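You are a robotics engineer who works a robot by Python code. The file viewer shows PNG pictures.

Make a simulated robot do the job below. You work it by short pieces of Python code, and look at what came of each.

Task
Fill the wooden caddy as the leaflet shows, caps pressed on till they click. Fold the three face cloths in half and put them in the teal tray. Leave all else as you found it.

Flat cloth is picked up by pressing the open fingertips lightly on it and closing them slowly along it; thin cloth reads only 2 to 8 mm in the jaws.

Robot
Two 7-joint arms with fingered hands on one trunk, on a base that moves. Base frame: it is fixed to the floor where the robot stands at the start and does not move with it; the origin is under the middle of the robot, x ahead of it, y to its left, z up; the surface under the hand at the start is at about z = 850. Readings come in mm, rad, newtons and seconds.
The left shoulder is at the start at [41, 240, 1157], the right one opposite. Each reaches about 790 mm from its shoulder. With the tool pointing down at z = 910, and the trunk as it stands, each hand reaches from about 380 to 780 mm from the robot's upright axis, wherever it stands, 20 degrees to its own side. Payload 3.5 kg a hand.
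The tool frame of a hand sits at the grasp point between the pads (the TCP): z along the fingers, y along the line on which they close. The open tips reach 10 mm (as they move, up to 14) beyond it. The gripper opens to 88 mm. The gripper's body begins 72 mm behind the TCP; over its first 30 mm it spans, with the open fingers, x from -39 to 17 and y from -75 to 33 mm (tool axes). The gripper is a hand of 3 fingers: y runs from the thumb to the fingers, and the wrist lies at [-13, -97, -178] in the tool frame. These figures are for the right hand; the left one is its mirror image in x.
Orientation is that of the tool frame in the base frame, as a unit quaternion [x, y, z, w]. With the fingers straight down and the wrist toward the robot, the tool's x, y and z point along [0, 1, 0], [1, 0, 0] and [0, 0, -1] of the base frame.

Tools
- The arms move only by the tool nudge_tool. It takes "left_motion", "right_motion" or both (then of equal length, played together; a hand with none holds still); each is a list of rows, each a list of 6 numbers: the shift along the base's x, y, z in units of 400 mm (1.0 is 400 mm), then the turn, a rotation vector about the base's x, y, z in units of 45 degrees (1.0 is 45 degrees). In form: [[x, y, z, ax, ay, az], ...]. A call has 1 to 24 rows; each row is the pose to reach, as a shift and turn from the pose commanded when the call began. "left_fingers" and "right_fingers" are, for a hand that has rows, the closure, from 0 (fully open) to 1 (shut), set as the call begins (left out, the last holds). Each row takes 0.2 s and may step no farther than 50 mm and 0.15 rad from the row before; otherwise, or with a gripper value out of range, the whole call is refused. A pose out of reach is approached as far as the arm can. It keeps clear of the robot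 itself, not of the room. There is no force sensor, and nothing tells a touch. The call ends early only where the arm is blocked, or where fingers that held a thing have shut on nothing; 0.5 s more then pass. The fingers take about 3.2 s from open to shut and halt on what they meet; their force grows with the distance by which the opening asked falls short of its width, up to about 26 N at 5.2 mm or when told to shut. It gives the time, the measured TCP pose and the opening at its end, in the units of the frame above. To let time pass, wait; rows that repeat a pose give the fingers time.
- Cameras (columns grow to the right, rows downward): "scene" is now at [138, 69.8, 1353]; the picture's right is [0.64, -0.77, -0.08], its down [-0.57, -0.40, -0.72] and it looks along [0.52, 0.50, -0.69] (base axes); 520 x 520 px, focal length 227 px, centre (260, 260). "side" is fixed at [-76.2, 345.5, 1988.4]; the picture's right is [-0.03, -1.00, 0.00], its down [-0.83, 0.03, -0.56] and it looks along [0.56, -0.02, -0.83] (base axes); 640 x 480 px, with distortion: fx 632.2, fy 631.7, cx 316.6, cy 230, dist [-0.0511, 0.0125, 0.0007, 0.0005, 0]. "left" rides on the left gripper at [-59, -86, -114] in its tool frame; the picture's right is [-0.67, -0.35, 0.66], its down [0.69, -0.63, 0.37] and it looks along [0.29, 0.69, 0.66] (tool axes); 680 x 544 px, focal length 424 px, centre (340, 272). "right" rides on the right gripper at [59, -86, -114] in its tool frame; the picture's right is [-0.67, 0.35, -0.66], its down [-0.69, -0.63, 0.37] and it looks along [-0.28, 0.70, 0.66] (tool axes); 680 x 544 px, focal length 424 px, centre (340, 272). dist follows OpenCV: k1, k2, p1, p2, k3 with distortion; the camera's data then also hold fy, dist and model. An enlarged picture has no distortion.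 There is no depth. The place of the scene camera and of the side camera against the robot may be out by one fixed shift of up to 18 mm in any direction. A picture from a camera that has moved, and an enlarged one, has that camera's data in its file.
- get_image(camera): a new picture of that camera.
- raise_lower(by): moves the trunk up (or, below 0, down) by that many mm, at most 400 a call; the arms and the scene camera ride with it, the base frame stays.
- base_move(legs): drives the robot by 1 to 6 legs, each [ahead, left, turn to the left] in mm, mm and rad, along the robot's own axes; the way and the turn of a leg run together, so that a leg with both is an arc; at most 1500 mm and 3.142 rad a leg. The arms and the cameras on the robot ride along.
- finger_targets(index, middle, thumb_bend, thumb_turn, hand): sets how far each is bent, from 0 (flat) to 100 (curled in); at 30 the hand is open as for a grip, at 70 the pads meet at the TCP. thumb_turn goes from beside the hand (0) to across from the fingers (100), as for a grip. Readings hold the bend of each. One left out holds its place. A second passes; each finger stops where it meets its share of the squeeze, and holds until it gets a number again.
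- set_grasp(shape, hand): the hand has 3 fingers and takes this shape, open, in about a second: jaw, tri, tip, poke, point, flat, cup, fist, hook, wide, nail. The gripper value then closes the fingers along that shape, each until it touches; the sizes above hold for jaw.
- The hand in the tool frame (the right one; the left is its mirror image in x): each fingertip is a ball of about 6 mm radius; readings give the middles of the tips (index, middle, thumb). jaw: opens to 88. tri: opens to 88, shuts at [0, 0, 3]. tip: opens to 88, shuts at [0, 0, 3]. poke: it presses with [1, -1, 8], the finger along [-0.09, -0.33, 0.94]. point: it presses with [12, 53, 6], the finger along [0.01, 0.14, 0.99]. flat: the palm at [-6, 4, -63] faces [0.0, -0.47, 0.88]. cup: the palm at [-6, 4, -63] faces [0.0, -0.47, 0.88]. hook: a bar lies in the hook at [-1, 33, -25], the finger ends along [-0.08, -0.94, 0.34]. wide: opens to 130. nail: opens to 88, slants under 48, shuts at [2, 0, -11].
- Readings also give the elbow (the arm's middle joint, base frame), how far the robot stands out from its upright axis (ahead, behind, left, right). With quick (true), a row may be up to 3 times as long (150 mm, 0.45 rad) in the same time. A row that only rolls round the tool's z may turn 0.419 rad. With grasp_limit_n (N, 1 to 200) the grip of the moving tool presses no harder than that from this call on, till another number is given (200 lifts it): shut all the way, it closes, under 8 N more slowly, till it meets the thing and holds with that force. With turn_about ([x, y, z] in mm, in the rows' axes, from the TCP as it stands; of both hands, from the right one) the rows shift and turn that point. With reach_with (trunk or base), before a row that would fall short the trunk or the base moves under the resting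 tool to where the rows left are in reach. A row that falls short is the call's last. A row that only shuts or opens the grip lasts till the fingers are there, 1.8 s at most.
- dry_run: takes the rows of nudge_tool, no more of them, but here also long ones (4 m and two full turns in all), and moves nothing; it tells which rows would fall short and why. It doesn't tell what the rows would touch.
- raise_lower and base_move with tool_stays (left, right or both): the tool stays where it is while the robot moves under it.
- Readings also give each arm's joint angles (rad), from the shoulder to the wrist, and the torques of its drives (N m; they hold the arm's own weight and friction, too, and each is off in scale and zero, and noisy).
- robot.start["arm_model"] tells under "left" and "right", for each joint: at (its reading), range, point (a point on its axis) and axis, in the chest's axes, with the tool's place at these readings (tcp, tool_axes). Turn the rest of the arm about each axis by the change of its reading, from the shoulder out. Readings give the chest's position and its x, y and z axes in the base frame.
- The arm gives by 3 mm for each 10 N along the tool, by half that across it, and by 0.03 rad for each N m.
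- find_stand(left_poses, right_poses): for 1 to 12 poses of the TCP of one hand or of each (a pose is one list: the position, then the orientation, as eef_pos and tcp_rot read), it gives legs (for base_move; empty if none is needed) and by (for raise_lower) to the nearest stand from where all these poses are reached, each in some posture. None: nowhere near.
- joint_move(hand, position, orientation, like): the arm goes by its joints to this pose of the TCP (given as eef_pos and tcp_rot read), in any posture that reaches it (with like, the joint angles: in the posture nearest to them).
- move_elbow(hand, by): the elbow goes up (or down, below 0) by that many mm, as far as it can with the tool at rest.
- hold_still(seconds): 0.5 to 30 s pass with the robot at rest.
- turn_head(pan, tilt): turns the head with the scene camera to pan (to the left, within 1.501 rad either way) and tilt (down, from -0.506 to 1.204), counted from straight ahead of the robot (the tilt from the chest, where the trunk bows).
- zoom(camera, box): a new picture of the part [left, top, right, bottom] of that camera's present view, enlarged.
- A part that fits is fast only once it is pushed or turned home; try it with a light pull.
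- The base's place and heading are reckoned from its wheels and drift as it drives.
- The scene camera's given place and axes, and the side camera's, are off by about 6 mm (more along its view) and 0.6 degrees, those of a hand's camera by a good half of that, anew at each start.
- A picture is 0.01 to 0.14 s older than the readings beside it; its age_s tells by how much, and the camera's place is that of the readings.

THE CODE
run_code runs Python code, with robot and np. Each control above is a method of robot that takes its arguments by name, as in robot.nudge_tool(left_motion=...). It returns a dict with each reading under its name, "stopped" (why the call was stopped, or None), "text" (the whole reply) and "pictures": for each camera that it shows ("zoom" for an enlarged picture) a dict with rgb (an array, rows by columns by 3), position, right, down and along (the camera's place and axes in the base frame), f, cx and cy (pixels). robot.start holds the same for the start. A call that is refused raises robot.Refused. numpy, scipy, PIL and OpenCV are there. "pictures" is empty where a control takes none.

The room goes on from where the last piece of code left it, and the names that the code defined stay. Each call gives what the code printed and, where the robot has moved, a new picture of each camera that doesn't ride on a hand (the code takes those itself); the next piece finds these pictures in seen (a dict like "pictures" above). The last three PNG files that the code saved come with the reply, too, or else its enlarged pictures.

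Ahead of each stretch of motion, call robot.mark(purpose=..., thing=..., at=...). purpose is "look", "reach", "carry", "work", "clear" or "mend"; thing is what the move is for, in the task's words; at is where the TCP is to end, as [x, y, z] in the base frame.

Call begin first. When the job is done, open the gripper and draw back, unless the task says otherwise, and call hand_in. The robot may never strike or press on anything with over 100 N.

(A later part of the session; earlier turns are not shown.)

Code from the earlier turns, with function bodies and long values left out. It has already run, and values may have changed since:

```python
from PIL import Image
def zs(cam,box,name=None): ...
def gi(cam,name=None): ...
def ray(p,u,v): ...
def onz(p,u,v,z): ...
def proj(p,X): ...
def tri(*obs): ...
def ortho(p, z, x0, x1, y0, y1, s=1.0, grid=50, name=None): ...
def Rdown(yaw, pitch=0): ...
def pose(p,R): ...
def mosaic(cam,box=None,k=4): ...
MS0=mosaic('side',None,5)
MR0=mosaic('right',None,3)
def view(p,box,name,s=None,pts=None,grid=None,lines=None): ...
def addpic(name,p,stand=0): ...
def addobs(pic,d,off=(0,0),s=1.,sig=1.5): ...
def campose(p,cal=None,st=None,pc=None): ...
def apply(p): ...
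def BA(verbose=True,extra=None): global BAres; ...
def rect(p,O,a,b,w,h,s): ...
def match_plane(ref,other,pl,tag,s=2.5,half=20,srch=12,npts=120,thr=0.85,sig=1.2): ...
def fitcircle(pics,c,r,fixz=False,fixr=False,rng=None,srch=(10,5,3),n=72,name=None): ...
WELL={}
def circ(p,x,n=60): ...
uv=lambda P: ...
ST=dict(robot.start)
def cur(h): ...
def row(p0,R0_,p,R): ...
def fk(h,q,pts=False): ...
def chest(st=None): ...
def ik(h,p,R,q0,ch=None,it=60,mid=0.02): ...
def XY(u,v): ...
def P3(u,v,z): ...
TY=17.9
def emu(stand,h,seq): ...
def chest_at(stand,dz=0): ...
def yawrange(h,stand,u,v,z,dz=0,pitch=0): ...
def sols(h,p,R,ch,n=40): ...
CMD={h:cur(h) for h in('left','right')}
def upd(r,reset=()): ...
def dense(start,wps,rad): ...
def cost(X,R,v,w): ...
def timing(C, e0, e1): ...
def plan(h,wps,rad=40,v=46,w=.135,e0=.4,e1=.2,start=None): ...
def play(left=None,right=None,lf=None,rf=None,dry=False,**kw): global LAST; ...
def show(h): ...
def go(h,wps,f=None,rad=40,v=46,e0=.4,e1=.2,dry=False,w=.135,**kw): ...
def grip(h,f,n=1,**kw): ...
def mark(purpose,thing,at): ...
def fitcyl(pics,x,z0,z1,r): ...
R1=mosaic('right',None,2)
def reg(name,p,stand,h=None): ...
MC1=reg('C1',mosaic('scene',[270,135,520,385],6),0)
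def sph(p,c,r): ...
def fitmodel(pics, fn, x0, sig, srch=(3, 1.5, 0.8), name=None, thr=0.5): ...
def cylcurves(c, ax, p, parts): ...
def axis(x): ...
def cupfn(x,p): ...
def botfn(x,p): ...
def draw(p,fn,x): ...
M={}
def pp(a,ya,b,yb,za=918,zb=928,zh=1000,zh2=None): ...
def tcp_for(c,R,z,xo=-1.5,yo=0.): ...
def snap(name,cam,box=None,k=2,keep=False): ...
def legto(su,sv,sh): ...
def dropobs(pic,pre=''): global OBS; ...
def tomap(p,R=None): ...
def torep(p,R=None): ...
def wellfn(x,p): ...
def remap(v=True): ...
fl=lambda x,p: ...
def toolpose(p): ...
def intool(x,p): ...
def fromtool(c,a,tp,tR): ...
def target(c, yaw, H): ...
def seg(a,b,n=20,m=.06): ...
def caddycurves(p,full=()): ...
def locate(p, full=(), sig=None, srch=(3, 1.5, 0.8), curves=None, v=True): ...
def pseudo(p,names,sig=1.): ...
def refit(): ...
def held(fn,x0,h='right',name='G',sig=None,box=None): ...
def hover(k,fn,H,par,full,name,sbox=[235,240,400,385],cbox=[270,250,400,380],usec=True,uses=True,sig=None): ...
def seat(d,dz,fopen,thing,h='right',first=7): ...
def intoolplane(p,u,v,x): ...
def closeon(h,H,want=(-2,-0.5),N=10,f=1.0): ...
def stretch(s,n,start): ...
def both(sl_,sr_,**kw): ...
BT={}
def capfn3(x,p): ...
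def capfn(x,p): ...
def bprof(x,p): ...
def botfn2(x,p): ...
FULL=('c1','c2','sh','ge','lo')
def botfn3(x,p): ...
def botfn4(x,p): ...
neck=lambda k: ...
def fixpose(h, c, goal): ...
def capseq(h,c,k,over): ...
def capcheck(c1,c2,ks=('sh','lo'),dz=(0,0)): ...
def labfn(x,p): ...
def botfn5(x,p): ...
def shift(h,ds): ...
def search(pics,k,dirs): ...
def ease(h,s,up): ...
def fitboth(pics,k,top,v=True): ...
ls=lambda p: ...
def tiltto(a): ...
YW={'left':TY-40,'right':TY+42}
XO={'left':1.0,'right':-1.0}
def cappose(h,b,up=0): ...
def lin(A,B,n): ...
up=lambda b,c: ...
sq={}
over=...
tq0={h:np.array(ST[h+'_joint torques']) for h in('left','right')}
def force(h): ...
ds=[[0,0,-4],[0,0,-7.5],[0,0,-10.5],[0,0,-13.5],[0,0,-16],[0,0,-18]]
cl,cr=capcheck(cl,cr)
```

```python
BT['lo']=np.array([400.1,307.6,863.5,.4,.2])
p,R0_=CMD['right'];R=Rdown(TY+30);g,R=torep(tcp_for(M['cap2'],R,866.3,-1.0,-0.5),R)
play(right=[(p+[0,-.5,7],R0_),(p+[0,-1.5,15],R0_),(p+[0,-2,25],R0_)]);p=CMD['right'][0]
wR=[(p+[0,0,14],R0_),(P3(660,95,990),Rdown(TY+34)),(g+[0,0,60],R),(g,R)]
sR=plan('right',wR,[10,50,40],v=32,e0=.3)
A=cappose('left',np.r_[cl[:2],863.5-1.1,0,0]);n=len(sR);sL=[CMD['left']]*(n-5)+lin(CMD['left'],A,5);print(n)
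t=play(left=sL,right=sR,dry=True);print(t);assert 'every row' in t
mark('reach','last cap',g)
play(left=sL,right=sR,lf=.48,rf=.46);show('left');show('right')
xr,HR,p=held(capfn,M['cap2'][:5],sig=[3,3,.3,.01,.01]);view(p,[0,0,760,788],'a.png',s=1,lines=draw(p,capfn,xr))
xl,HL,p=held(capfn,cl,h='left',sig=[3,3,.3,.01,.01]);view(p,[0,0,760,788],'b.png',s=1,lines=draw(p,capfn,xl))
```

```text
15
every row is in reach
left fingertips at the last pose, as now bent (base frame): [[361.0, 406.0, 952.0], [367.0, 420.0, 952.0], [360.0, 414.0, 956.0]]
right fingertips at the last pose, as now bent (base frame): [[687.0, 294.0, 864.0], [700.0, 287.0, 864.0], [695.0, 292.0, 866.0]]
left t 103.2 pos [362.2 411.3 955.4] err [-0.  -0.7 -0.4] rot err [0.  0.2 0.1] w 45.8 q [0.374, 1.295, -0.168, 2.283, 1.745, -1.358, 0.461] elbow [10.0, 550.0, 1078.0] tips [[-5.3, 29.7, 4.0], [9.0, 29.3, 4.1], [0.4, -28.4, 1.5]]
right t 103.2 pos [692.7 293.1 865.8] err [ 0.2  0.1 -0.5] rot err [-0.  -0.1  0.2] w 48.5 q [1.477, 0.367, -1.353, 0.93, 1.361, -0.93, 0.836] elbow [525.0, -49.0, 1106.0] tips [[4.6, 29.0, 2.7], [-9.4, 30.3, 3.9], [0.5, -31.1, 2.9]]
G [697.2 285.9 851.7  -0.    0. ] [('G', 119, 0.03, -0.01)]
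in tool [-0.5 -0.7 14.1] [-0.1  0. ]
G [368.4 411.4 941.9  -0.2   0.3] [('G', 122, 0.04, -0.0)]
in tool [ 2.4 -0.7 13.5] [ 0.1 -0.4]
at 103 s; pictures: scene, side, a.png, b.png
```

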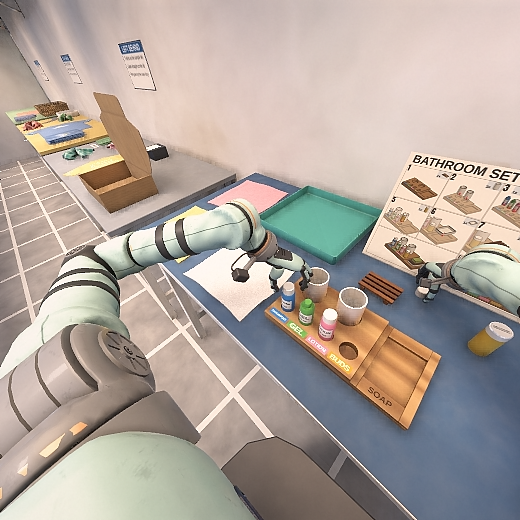

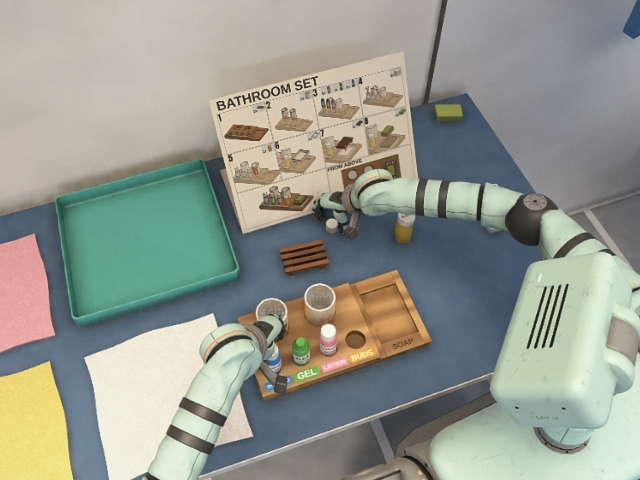

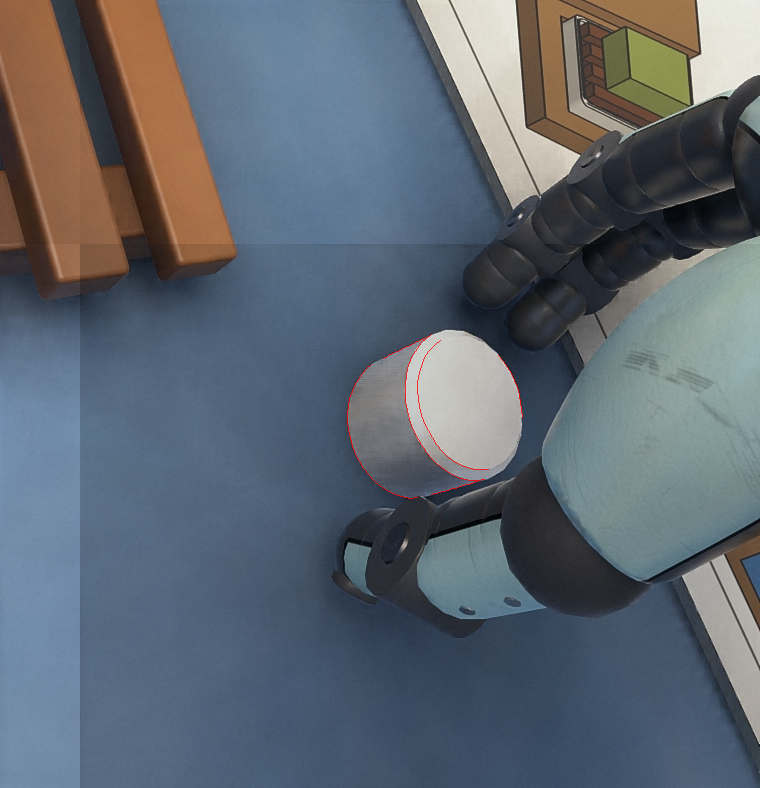

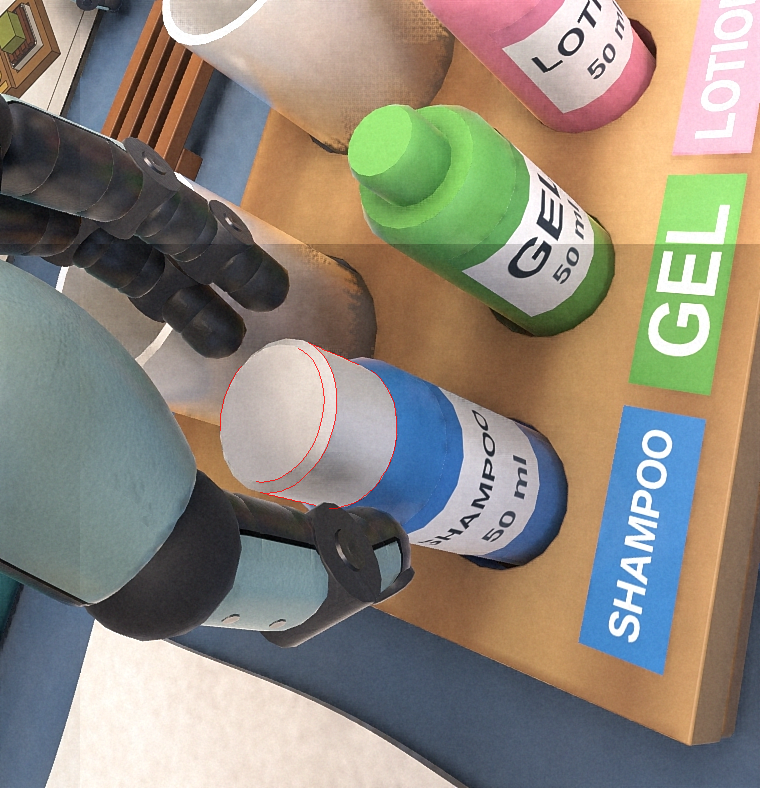

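```python
pl,Rl=CMD['left']
play(left=[(pl+Rl.apply([.8,0,0]),Rl)],right=[CMD['right']],lf=1,rf=1,grasp_limit_n=10)
if max(ST['left_gripper_width'],ST['right_gripper_width'])>26: play(left=[CMD['left']],right=[CMD['right']],lf=1,rf=1,grasp_limit_n=10)
show('left');show('right')
p,R=CMD['right'];sR=plan('right',[(p+[0,0,80],R),(P3(690,95,992),R)],rad=40,v=36,e0=.2,e1=.4)
mark('work','shampoo cap',CMD['left'][0]+[0,0,5])
play(left=lin(CMD['left'],(CMD['left'][0]+[0,0,5],Rl),len(sR)),right=sR);show('left');show('right')
Ll=snap('Lx','left',[220,0,640,500],3);Cx=snap('Cx','scene',[260,255,380,375],6)
for q in(Ll,Cx): locate(q,full=FULL,v=False)
b=fitmodel([Ll,Cx],botfn5,BT['sh']+[0,0,3,0,0],[1.5,1.5,4,1,1],srch=(3,1,.5),name='bottle');c=fitmodel([Ll,Cx],capfn,xl+[0,0,5,0,0],[3,3,5,4,4],srch=(3,1.5,.6),thr=.3,name='cap')
c2=fitmodel([Ll,Cx],capfn,np.r_[neck('lo')[:2],942.3,0,0],[3,3,5,4,4],srch=(2,1,.6),thr=.3,name='lotion cap')
view(Ll,[0,0,1260,1500],'a.png',s=.65,lines=draw(Ll,botfn5,b));Image.fromarray(Cx['rgb']).save('b.png')
xr,HR,p=held(capfn,fromtool(*HR,*tomap(*cur('right'))),sig=[2,2,1,3,3]);view(p,[200,200,760,700],'c.png',s=1.5,lines=draw(p,capfn,xr))
```

```text
left t 105.1 pos [362.8 412.4 955.5] err [ 0.3 -0.4 -0.3] rot err [0.  0.2 0.1] w 17.6 q [0.375, 1.295, -0.168, 2.279, 1.749, -1.358, 0.457] elbow [10.0, 550.0, 1078.0] tips [[-5.4, 12.1, 4.2], [9.0, 13.2, 3.0], [-0.2, -20.0, 2.4]]
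right t 105.1 pos [692.7 293.1 865.7] err [ 0.2  0.1 -0.6] rot err [-0.  -0.1  0.2] w 16.3 q [1.477, 0.367, -1.353, 0.93, 1.361, -0.93, 0.838] elbow [525.0, -49.0, 1106.0] tips [[5.1, 12.7, 3.8], [-9.3, 12.4, 2.9], [-1.0, -19.7, 2.9]]
left t 106.9 pos [363.2 412.3 960.1] err [ 0.7 -0.5 -0.7] rot err [0.1 0.1 0.1] w 16.5 q [0.387, 1.306, -0.166, 2.279, 1.763, -1.361, 0.466] elbow [11.0, 552.0, 1081.0] tips [[-4.6, 12.0, 4.1], [9.1, 12.5, 2.9], [-0.7, -20.8, 2.1]]
right t 106.9 pos [627.2 302.5 992.1] err [-0.1 -0.1  0.1] rot err [ 0.1 -0.1  0.1] w 15.8 q [1.682, 0.513, -1.325, 1.328, 1.492, -1.251, 1.197] elbow [540.0, -67.0, 1182.0] tips [[6.3, 11.7, 3.6], [-9.3, 12.4, 2.9], [-1.0, -19.7, 2.9]]
bottle [366.5 412.5 869.2   1.   -0.2] [('Lx', 55, 0.06, -0.01), ('Cx', 56, 0.1, -0.0)]
cap [367.8 412.2 947.3   0.5  -0.3] [('Lx', 119, 0.14, 0.04), ('Cx', 103, 0.15, -0.08)]
lotion cap [401.  307.4 941.9  -0.1   0.3] [('Lx', 113, 0.07, 0.04), ('Cx', 93, 0.09, -0.0)]
G [630.7 294.1 979.7   0.1   3.8] [('G', 104, 0.06, -0.02)]
in tool [-1.1 -2.9 12.3] [2.4 3. ]
at 107 s; pictures: scene, side, a.png, b.png, c.png
```

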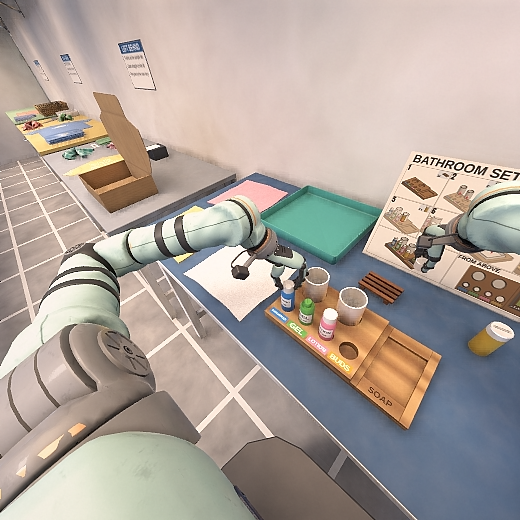

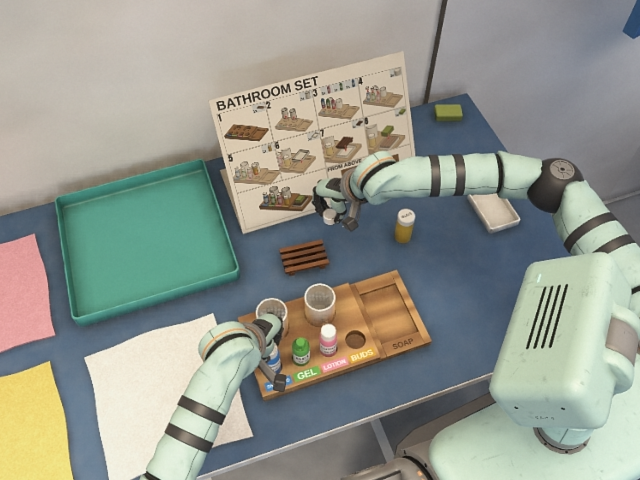

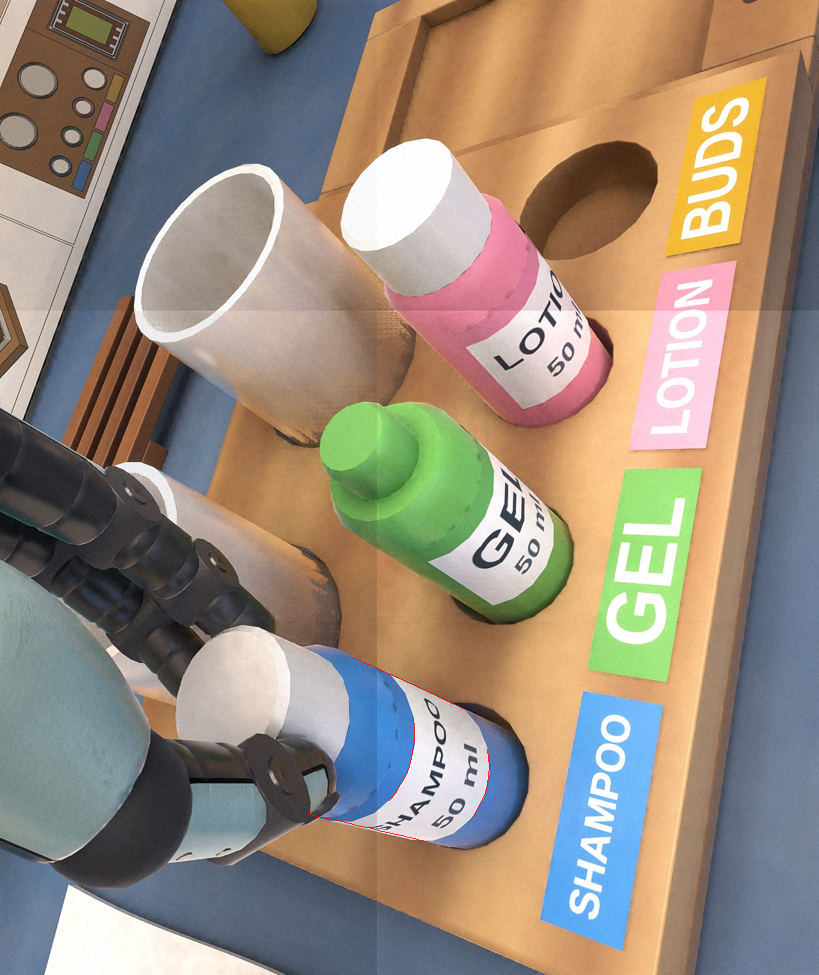

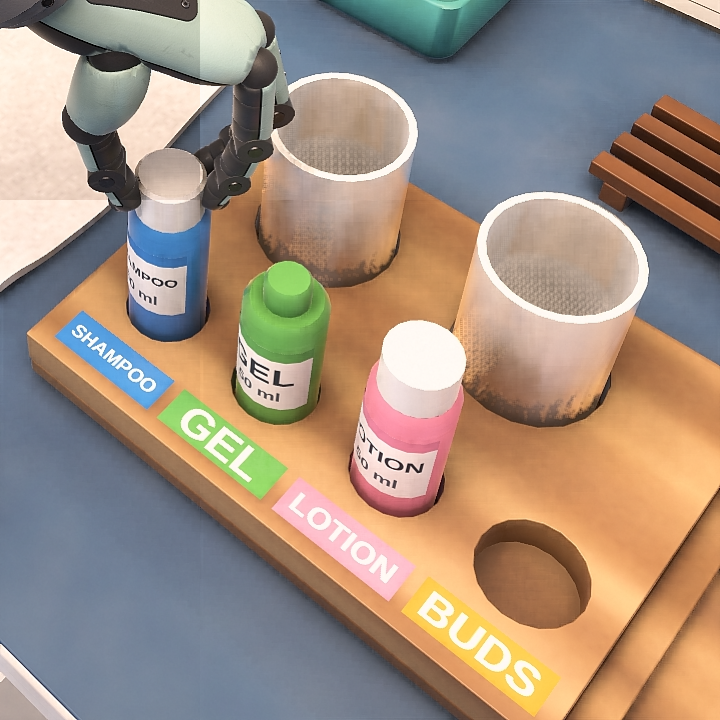

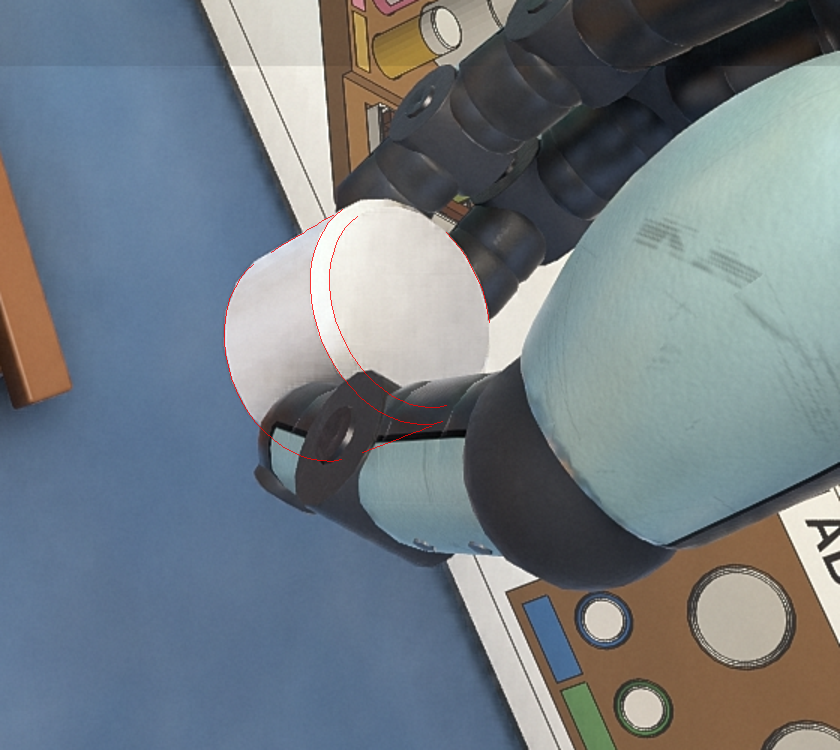

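```python
go('left',[(CMD['left'][0]+[0,-.5,-5.3],CMD['left'][1])],v=4,e0=.7,e1=.7)
mark('clear','shampoo cap',torep(P3(475,342,988)))
grip('left',.48)
pl,Rl=CMD['left'];sL=plan('left',[(pl+[0,0,34],Rl),(torep(P3(475,342,990)),Rl)],rad=15,v=25,e0=.4)
T=target(neck('ge')+[.6,0.3,5],TY+40,HR);sR=plan('right',[(T[0]+[0,0,22],T[1]),T],rad=20,v=36,e0=.2)
n=len(sR);print(len(sL),n);t=play(left=sL,right=sR,dry=True);print(t);assert 'every row' in t
mark('carry','last cap',T[0])
play(left=sL,right=sR);show('left');show('right')
Rr=snap('Rx','right',[60,0,480,500],3);Ll=snap('Lx','left',[220,0,640,400],3);Sx=snap('Sx','side',[260,280,360,380],6)
for q in(Rr,Ll): locate(q,full=FULL)
BT['ge']=fitmodel([Rr,Ll],botfn4,BT['ge'],[2,2,.5,1,1],name='ge',srch=(1.5,.8,.5))
cr=fitmodel([Rr,Ll,Sx],capfn,fromtool(*HR,*toolpose(Rr)),[3,3,3,4,4],name='cap',srch=(2.5,1,.6),thr=.3);print('off',cr[:3]-neck('ge'))
view(Rr,[0,0,1260,1500],'a.png',s=.65,lines=draw(Rr,capfn,cr)+draw(Rr,botfn4,BT['ge']));view(Ll,[0,0,1260,1200],'b.png',s=.65,lines=draw(Ll,capfn,cr)+draw(Ll,botfn4,BT['ge']))
```

```text
left t 107.7 pos [362.8 411.9 955. ] err [ 0.3 -0.4 -0.5] rot err [-0.   0.3  0.1] w 16.5 q [0.377, 1.297, -0.169, 2.279, 1.747, -1.356, 0.459] elbow [10.0, 551.0, 1078.0] tips [[-4.6, 12.0, 4.1], [9.1, 12.5, 2.9], [0.7, -20.3, 1.4]]
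left t 109.3 pos [362.8 411.9 955.4] err [ 0.3 -0.4 -0.1] rot err [0.  0.2 0.1] w 45.9 q [0.379, 1.299, -0.169, 2.279, 1.747, -1.356, 0.461] elbow [10.0, 551.0, 1078.0] tips [[-4.5, 28.4, 3.6], [9.7, 29.0, 3.6], [-0.3, -30.8, 2.1]]
7 11
every row is in reach
left fingertips at the last pose, as now bent (base frame): [[365.0, 458.0, 987.0], [371.0, 472.0, 987.0], [312.0, 484.0, 988.0]]
right fingertips at the last pose, as now bent (base frame): [[381.0, 376.0, 968.0], [394.0, 369.0, 969.0], [371.0, 346.0, 967.0]]
left t 111.9 pos [340.5 472.8 990. ] err [ 0.5 -0.8  0. ] rot err [0.  0.2 0.1] w 46.1 q [0.208, 1.403, 0.094, 2.154, 2.004, -1.375, 0.23] elbow [-25.0, 550.0, 1107.0] tips [[-4.5, 28.4, 3.6], [9.7, 29.0, 3.6], [0.5, -29.9, 2.8]]
right t 111.9 pos [379.1 363.  970.8] err [-0.8 -0.2 -0.4] rot err [-0.  -0.   0.2] w 16.3 q [1.778, 0.204, -1.398, 1.681, 1.319, -1.431, 1.819] elbow [493.0, 19.0, 1182.0] tips [[3.7, 12.6, 4.1], [-8.8, 11.3, 3.2], [0.1, -20.1, 3.0]]
Rx [ 0.1  0.3  0.   0.3 -1.1 -0.4] [('Rx', 159, 0.11, -0.03)]
Lx [ 0.3  0.5  0.5 -1.9  0.3 -0.5] [('Lx', 307, 0.14, 0.02)]
ge [383.  358.  863.7   0.6  -0. ] [('Rx', 72, 0.17, -0.03), ('Lx', 93, 0.09, 0.01)]
cap [384.1 358.3 958.1  -0.2  -1. ] [('Rx', 111, 0.12, -0.03), ('Lx', 119, 0.13, -0.05), ('Sx', 118, 0.15, 0.07)]
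off [0.2 0.3 4.4]
at 112 s; pictures: scene, side, a.png, b.png
```

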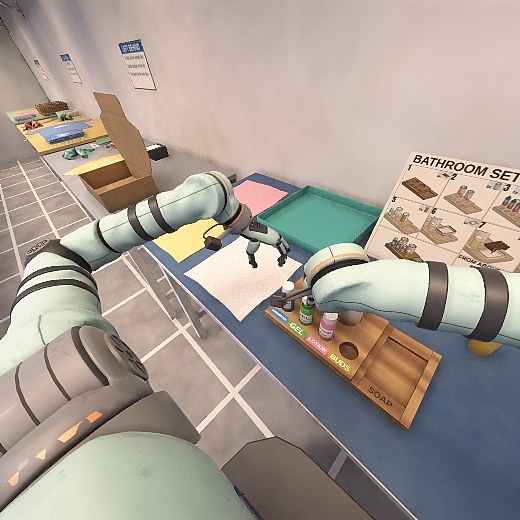

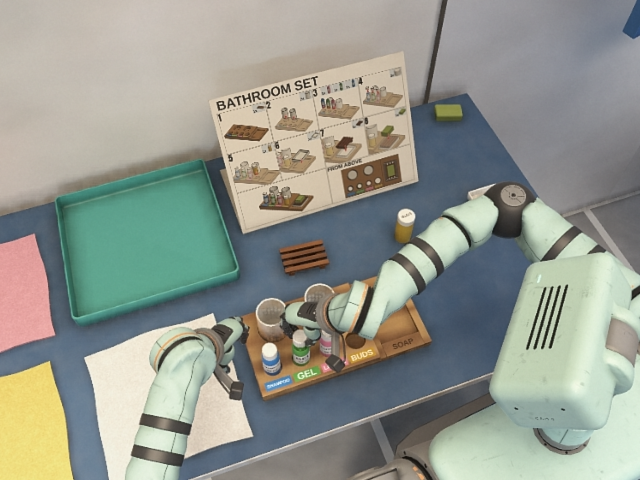

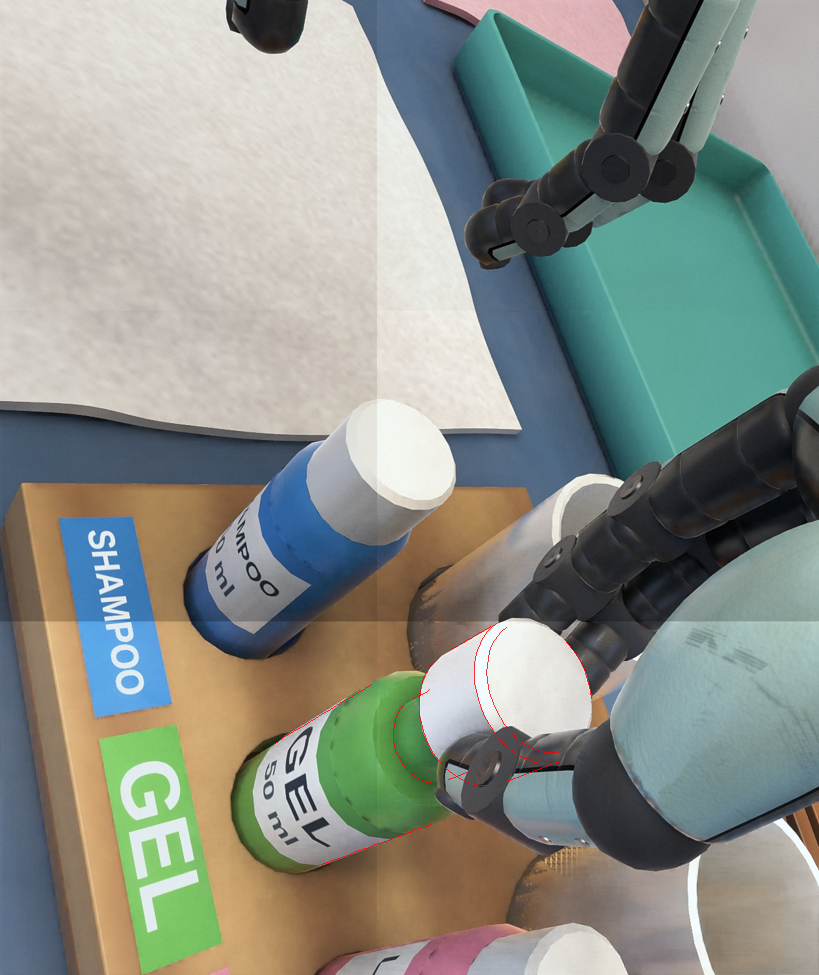

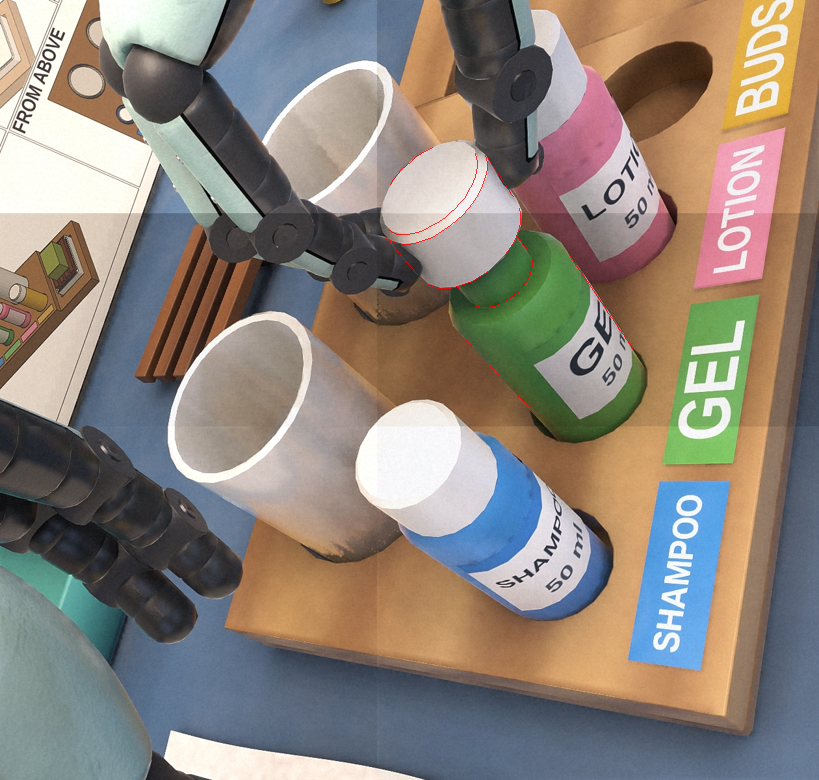

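```python
sR=capseq('right',cr,'ge',-.6)[1:]
mark('work','gel cap',sR[-1][0])
play(right=sR);show('right');assert ST['right_eef_pos'][2]-CMD['right'][0][2]<2.5
grip('right',.56)
play(right=[(CMD['right'][0]+[0,0,9],CMD['right'][1]),over('right','ge',974),over('right','ge',978)])
grip('right',1,grasp_limit_n=20)
tq0={h:np.array(ST[h+'_joint torques']) for h in('left','right')}
ds=[[0,0,-4],[.1,.2,-7.5],[.3,.6,-11],[.5,1,-14.5],[.7,1.4,-18],[.8,1.7,-21]]
play(right=shift('right',ds));show('right');print(force('right'))
def check1(k):
    Rr=snap('Rx','right',[60,0,480,500],3);Ll=snap('Lx','left',[220,0,640,400],3)
    for q in(Rr,Ll): locate(q,full=FULL,v=False)
    b=fitmodel([Rr,Ll],botfn5,BT[k],[1.5,1.5,1,1,1],srch=(2,1,.5));c=fitmodel([Rr,Ll],capfn,np.r_[b[:3]+axis(b)*78.6,0,0],[3,3,5,4,4],srch=(2,1,.6),thr=.3)
    print(k,b,c,'gap %.1f'%((c[:3]-b[:3])@axis(b)-78.1));view(Rr,[300,600,1260,1500],'a.png',s=.9);view(Ll,[300,0,1260,1000],'b.png',s=.9)
check1('ge')
```

```text
right t 113.2 pos [379.8 362.7 955.6] err [-0.  -0.4  0.3] rot err [-0.  -0.1  0.2] w 16.5 q [1.758, 0.188, -1.417, 1.66, 1.306, -1.422, 1.806] elbow [491.0, 21.0, 1173.0] tips [[5.5, 13.2, 4.1], [-9.0, 12.6, 2.9], [-0.9, -18.8, 2.6]]
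right t 114.5 pos [379.9 363.2 955. ] err [ 0.1  0.1 -0.3] rot err [-0.  -0.1  0.2] w 38.6 q [1.756, 0.187, -1.417, 1.656, 1.304, -1.421, 1.805] elbow [491.0, 21.0, 1173.0] tips [[4.7, 24.8, 3.2], [-9.1, 25.4, 2.7], [0.3, -26.9, 2.5]]
right t 117.7 pos [377.3 361.3 978. ] err [0.  0.1 0. ] rot err [-0.1  0.  -0.1] w 0.0 q [1.815, 0.19, -1.384, 1.641, 1.424, -1.457, 1.737] elbow [488.0, 24.0, 1192.0] tips [[4.9, 4.7, 3.7], [-9.3, 2.1, 2.4], [-0.7, -3.1, 2.8]]
right t 119.5 pos [376.8 363.1 968.4] err [-1.3  0.2 11.4] rot err [ 0.6 -0.  -0. ] w 0.0 q [1.789, 0.176, -1.396, 1.623, 1.382, -1.435, 1.728] elbow [487.0, 25.0, 1183.0] tips [[2.8, 4.2, 3.5], [-9.9, -1.4, 1.9], [-1.3, 0.1, 0.7]]
[ 0.6  1.  28.3]
ge [384.3 357.9 863.9   0.3   0.5] [384.7 358.5 942.   -1.2   1.6] gap 0.0
at 119 s; pictures: scene, side, a.png, b.png
```

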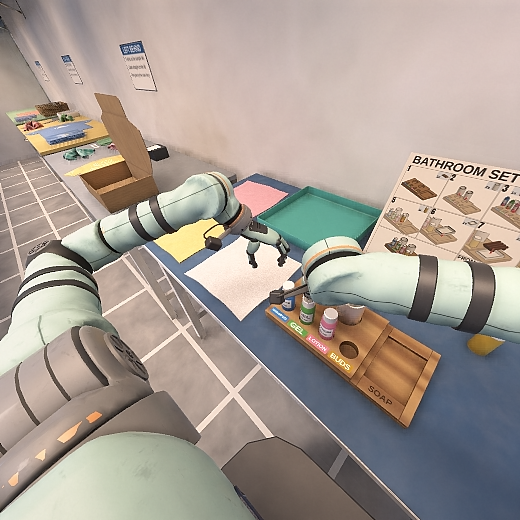

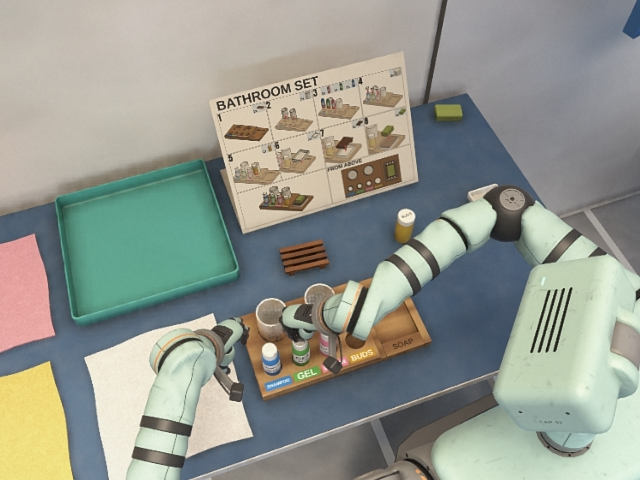

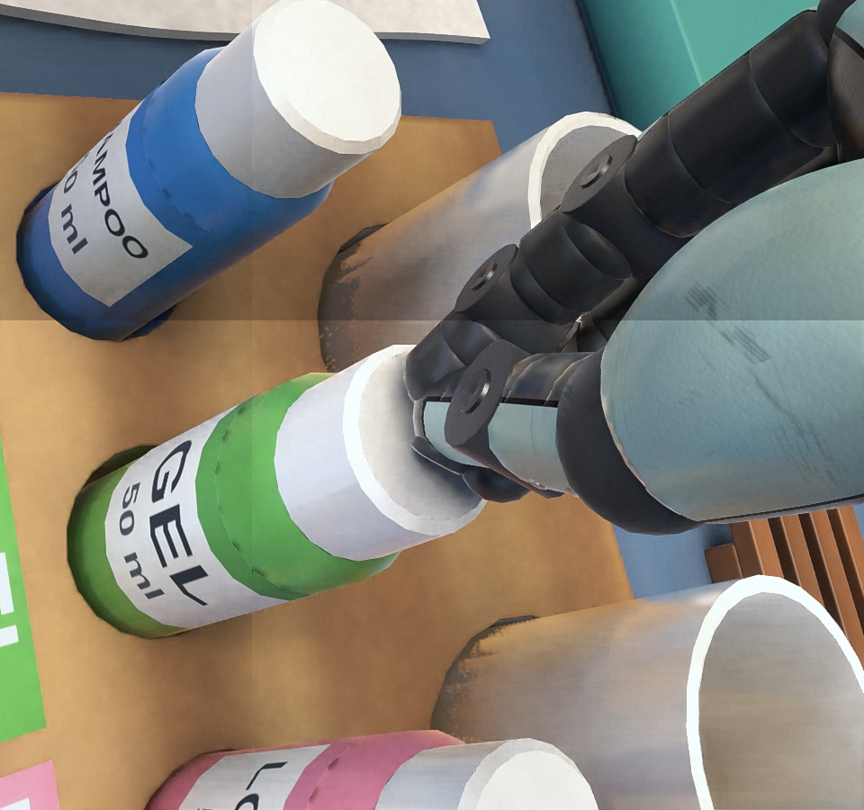

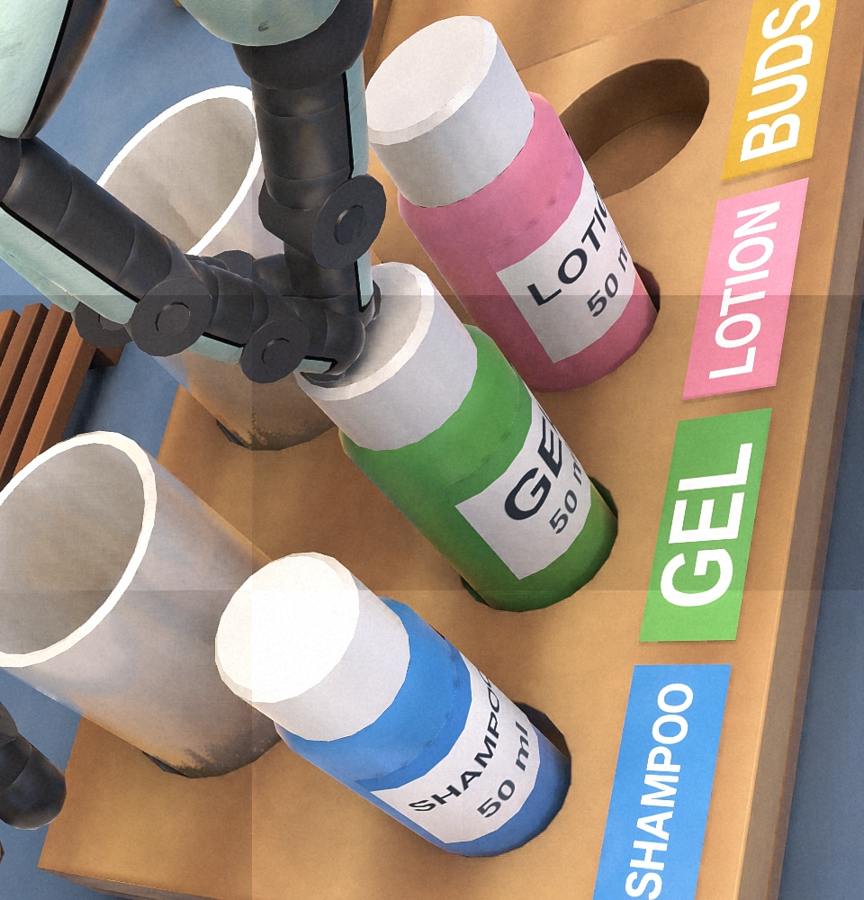

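```python
def budfn(x,p): return cylcurves(x[:3],axis(x),p,[('side',22,60,x[5]),('arc',1.5,x[5]-.1,-70,70),('arc',x[6]-.8,x[5]-.2,110,250)])
M['buds']=fitmodel([MS0,R1,MR0,MC1],budfn,[669.9,134,851.7,0,0,18,78],[3,3,.5,.01,.01,1,2],name='buds')
p,R0_=CMD['right'];R=Rdown(TY+14);g,R=torep(tcp_for(M['buds'],R,912,-1.2,-0.5),R)
mark('reach','buds jar',g)
play(right=[(p+[-.3,-.5,7],R0_),(p+[-.8,-1.5,15],R0_),(p+[-.8,-1.7,26],R0_)]);p=CMD['right'][0]
wR=[(p+[0,0,14],R0_),(g+[0,0,68],R),(g,R)]
t=go('right',wR,rad=[10,35],v=38,dry=True);print(t);assert 'every row' in t
go('right',wR,f=.38,rad=[10,35],v=38,e0=.3)
x,HB,p=held(budfn,M['buds'],sig=[3,3,.3,.01,.01,.01,.01]);view(p,[0,0,760,788],'a.png',s=1,lines=draw(p,budfn,x))
Ll=snap('Lx','left',[220,0,640,400],3);Cx=snap('Cx','scene',[260,255,380,375],6)
for q in(Ll,Cx): locate(q,full=FULL,v=False)
for k in('sh','ge','lo'): fitmodel([Ll,Cx],capfn,np.r_[WELL[k][:2],942.3,0,0],[3,3,5,4,4],srch=(2.5,1,.6),thr=.3,name=k)
Image.fromarray(Cx['rgb']).save('b.png')
```

```text
buds [669.3 133.4 852.   -0.   -0.   18.   79.3] [('S0', 82, 0.01, -0.01), ('R1', 77, 0.12, 0.01), ('R0', 82, 0.15, 0.09), ('C1', 82, 0.12, -0.0)]
every row is in reach
right fingertips at the last pose, as now bent (base frame): [[664.0, 145.0, 910.0], [671.0, 134.0, 910.0], [670.0, 142.0, 912.0]]
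right t 124.0 pos [666.7 140.5 912. ] err [ 0.3 -0.2  0. ] rot err [ 0.  -0.2  0.2] w 54.9 q [1.45, 0.916, -1.403, 1.747, 1.225, -1.23, 1.548] elbow [554.0, -204.0, 1154.0] tips [[5.0, 33.2, 3.1], [-9.5, 33.7, 3.1], [-0.3, -33.8, 2.7]]
G [669.4 133.5 851.8  -0.    0.   18.   79.3] [('G', 74, 0.07, -0.0)]
in tool [-0.8 -0.7 60.2] [-0.   0.2]
sh [367.6 412.8 941.9  -0.1   0.2] [('Lx', 119, 0.04, -0.0), ('Cx', 116, 0.09, -0.0)]
ge [384.6 358.3 941.8  -0.1   0.2] [('Lx', 121, 0.05, 0.01), ('Cx', 103, 0.08, -0.01)]
lo [401.2 307.3 941.8  -0.2   0.2] [('Lx', 119, 0.05, 0.01), ('Cx', 99, 0.09, -0.0)]
at 124 s; pictures: scene, side, a.png, b.png
```

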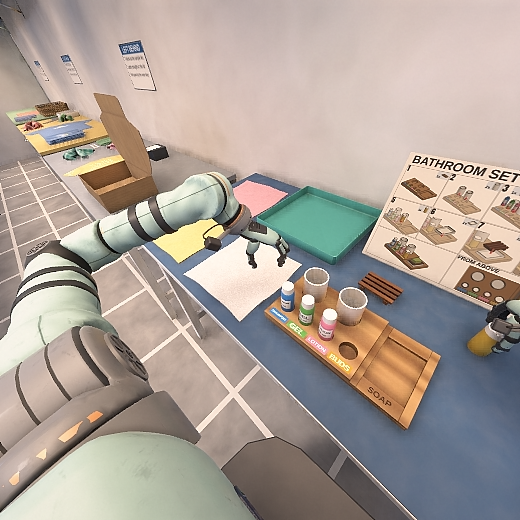

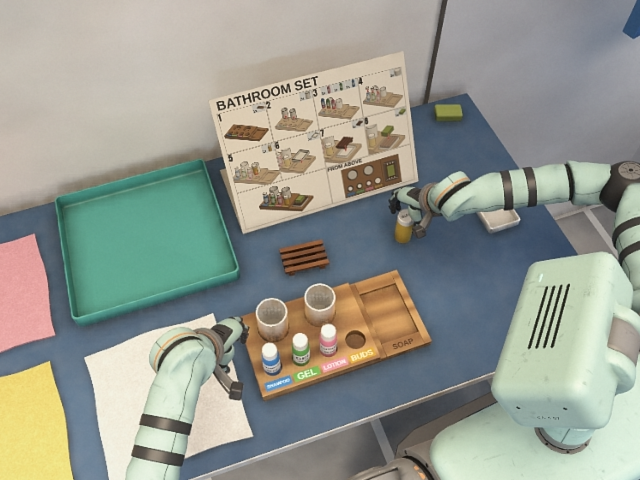

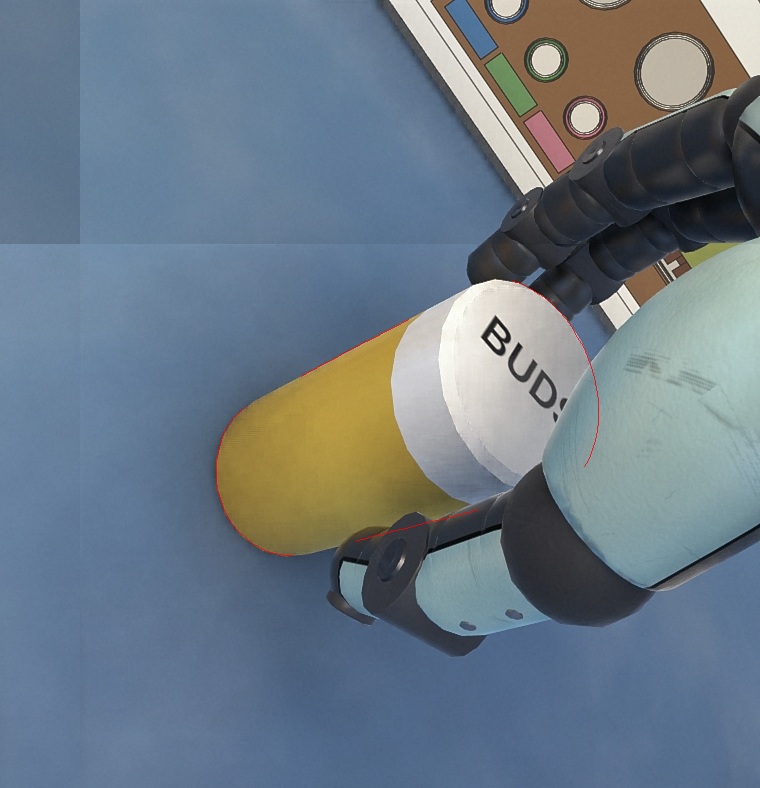

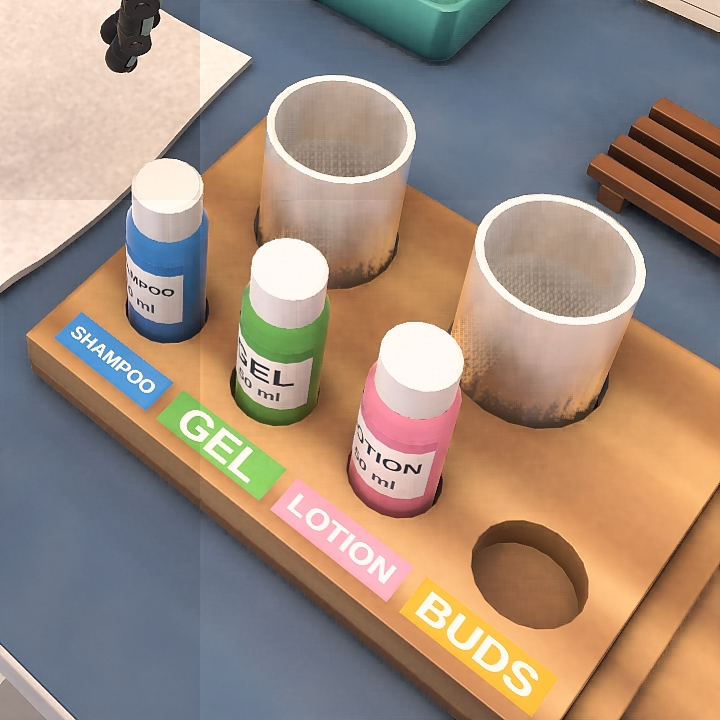

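```python
WEXP=36;closeon('right',HB,want=(-1,-.6),N=9)
x,HB,p=held(budfn,x);drop0=x[2]-851.7
T=target([WELL['bu'][0]+1.3,WELL['bu'][1]+.3,881+drop0+6],TY+14,HB);p,R=CMD['right']
wps=[(p+[0,0,62],R),(T[0]+[0,0,30],T[1]),T]
t=go('right',wps,rad=[35,25],dry=True);print(t);assert 'every row' in t and ST['right_gripper_width']>22
mark('carry','buds jar',T[0]-[0,0,24])
go('right',wps,rad=[35,25],e0=.2)
FULL=tuple(WELL)
x=hover('bu',budfn,HB,[18,79.3],FULL,'R10',usec=False)
```

```text
right t 125.9 pos [666.5 140.6 912. ] err [ 0.1 -0.1  0. ] rot err [ 0.2 -0.1  0.3] w 29.1 q [1.45, 0.916, -1.403, 1.747, 1.225, -1.23, 1.548] elbow [554.0, -204.0, 1154.0] tips [[4.2, 18.8, 3.2], [-9.4, 18.5, 2.6], [-0.4, -23.0, 2.3]]
G [670.1 132.5 851.5   0.1   0.8  18.   79.3] [('G', 71, 0.05, -0.0)]
in tool [-2.3 -0.5 60.5] [0.8 0.7]
every row is in reach
right fingertips at the last pose, as now bent (base frame): [[427.0, 272.0, 945.0], [434.0, 261.0, 944.0], [394.0, 245.0, 945.0]]
right t 128.7 pos [413.  257.9 947.1] err [-0.4 -0.2 -0.2] rot err [-0.3  0.   0.2] w 28.3 q [1.822, 0.372, -1.539, 1.988, 1.501, -1.778, 2.499] elbow [516.0, -20.0, 1207.0] tips [[4.7, 19.5, 4.1], [-9.5, 18.6, 2.6], [-0.5, -22.5, 2.7]]
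R10 [ 0.3  0.2  0.   0.1 -0.6 -0.6] [('R10', 181, 0.11, 0.01)]
hand [418.1 252.2 885.9   0.5   1.1  18.   79.3] [('R10', 71, 0.07, -0.01)]
all [417.7 252.5 886.7   0.3   0.7  18.   79.3] [('R10', 70, 0.1, -0.01), ('Sx', 66, 0.1, 0.0)]
off hand [ 0.9 -1.5] all [ 0.5 -1.3] z 886.7161907034928
at 129 s; pictures: scene, side, a.png, b.png
```

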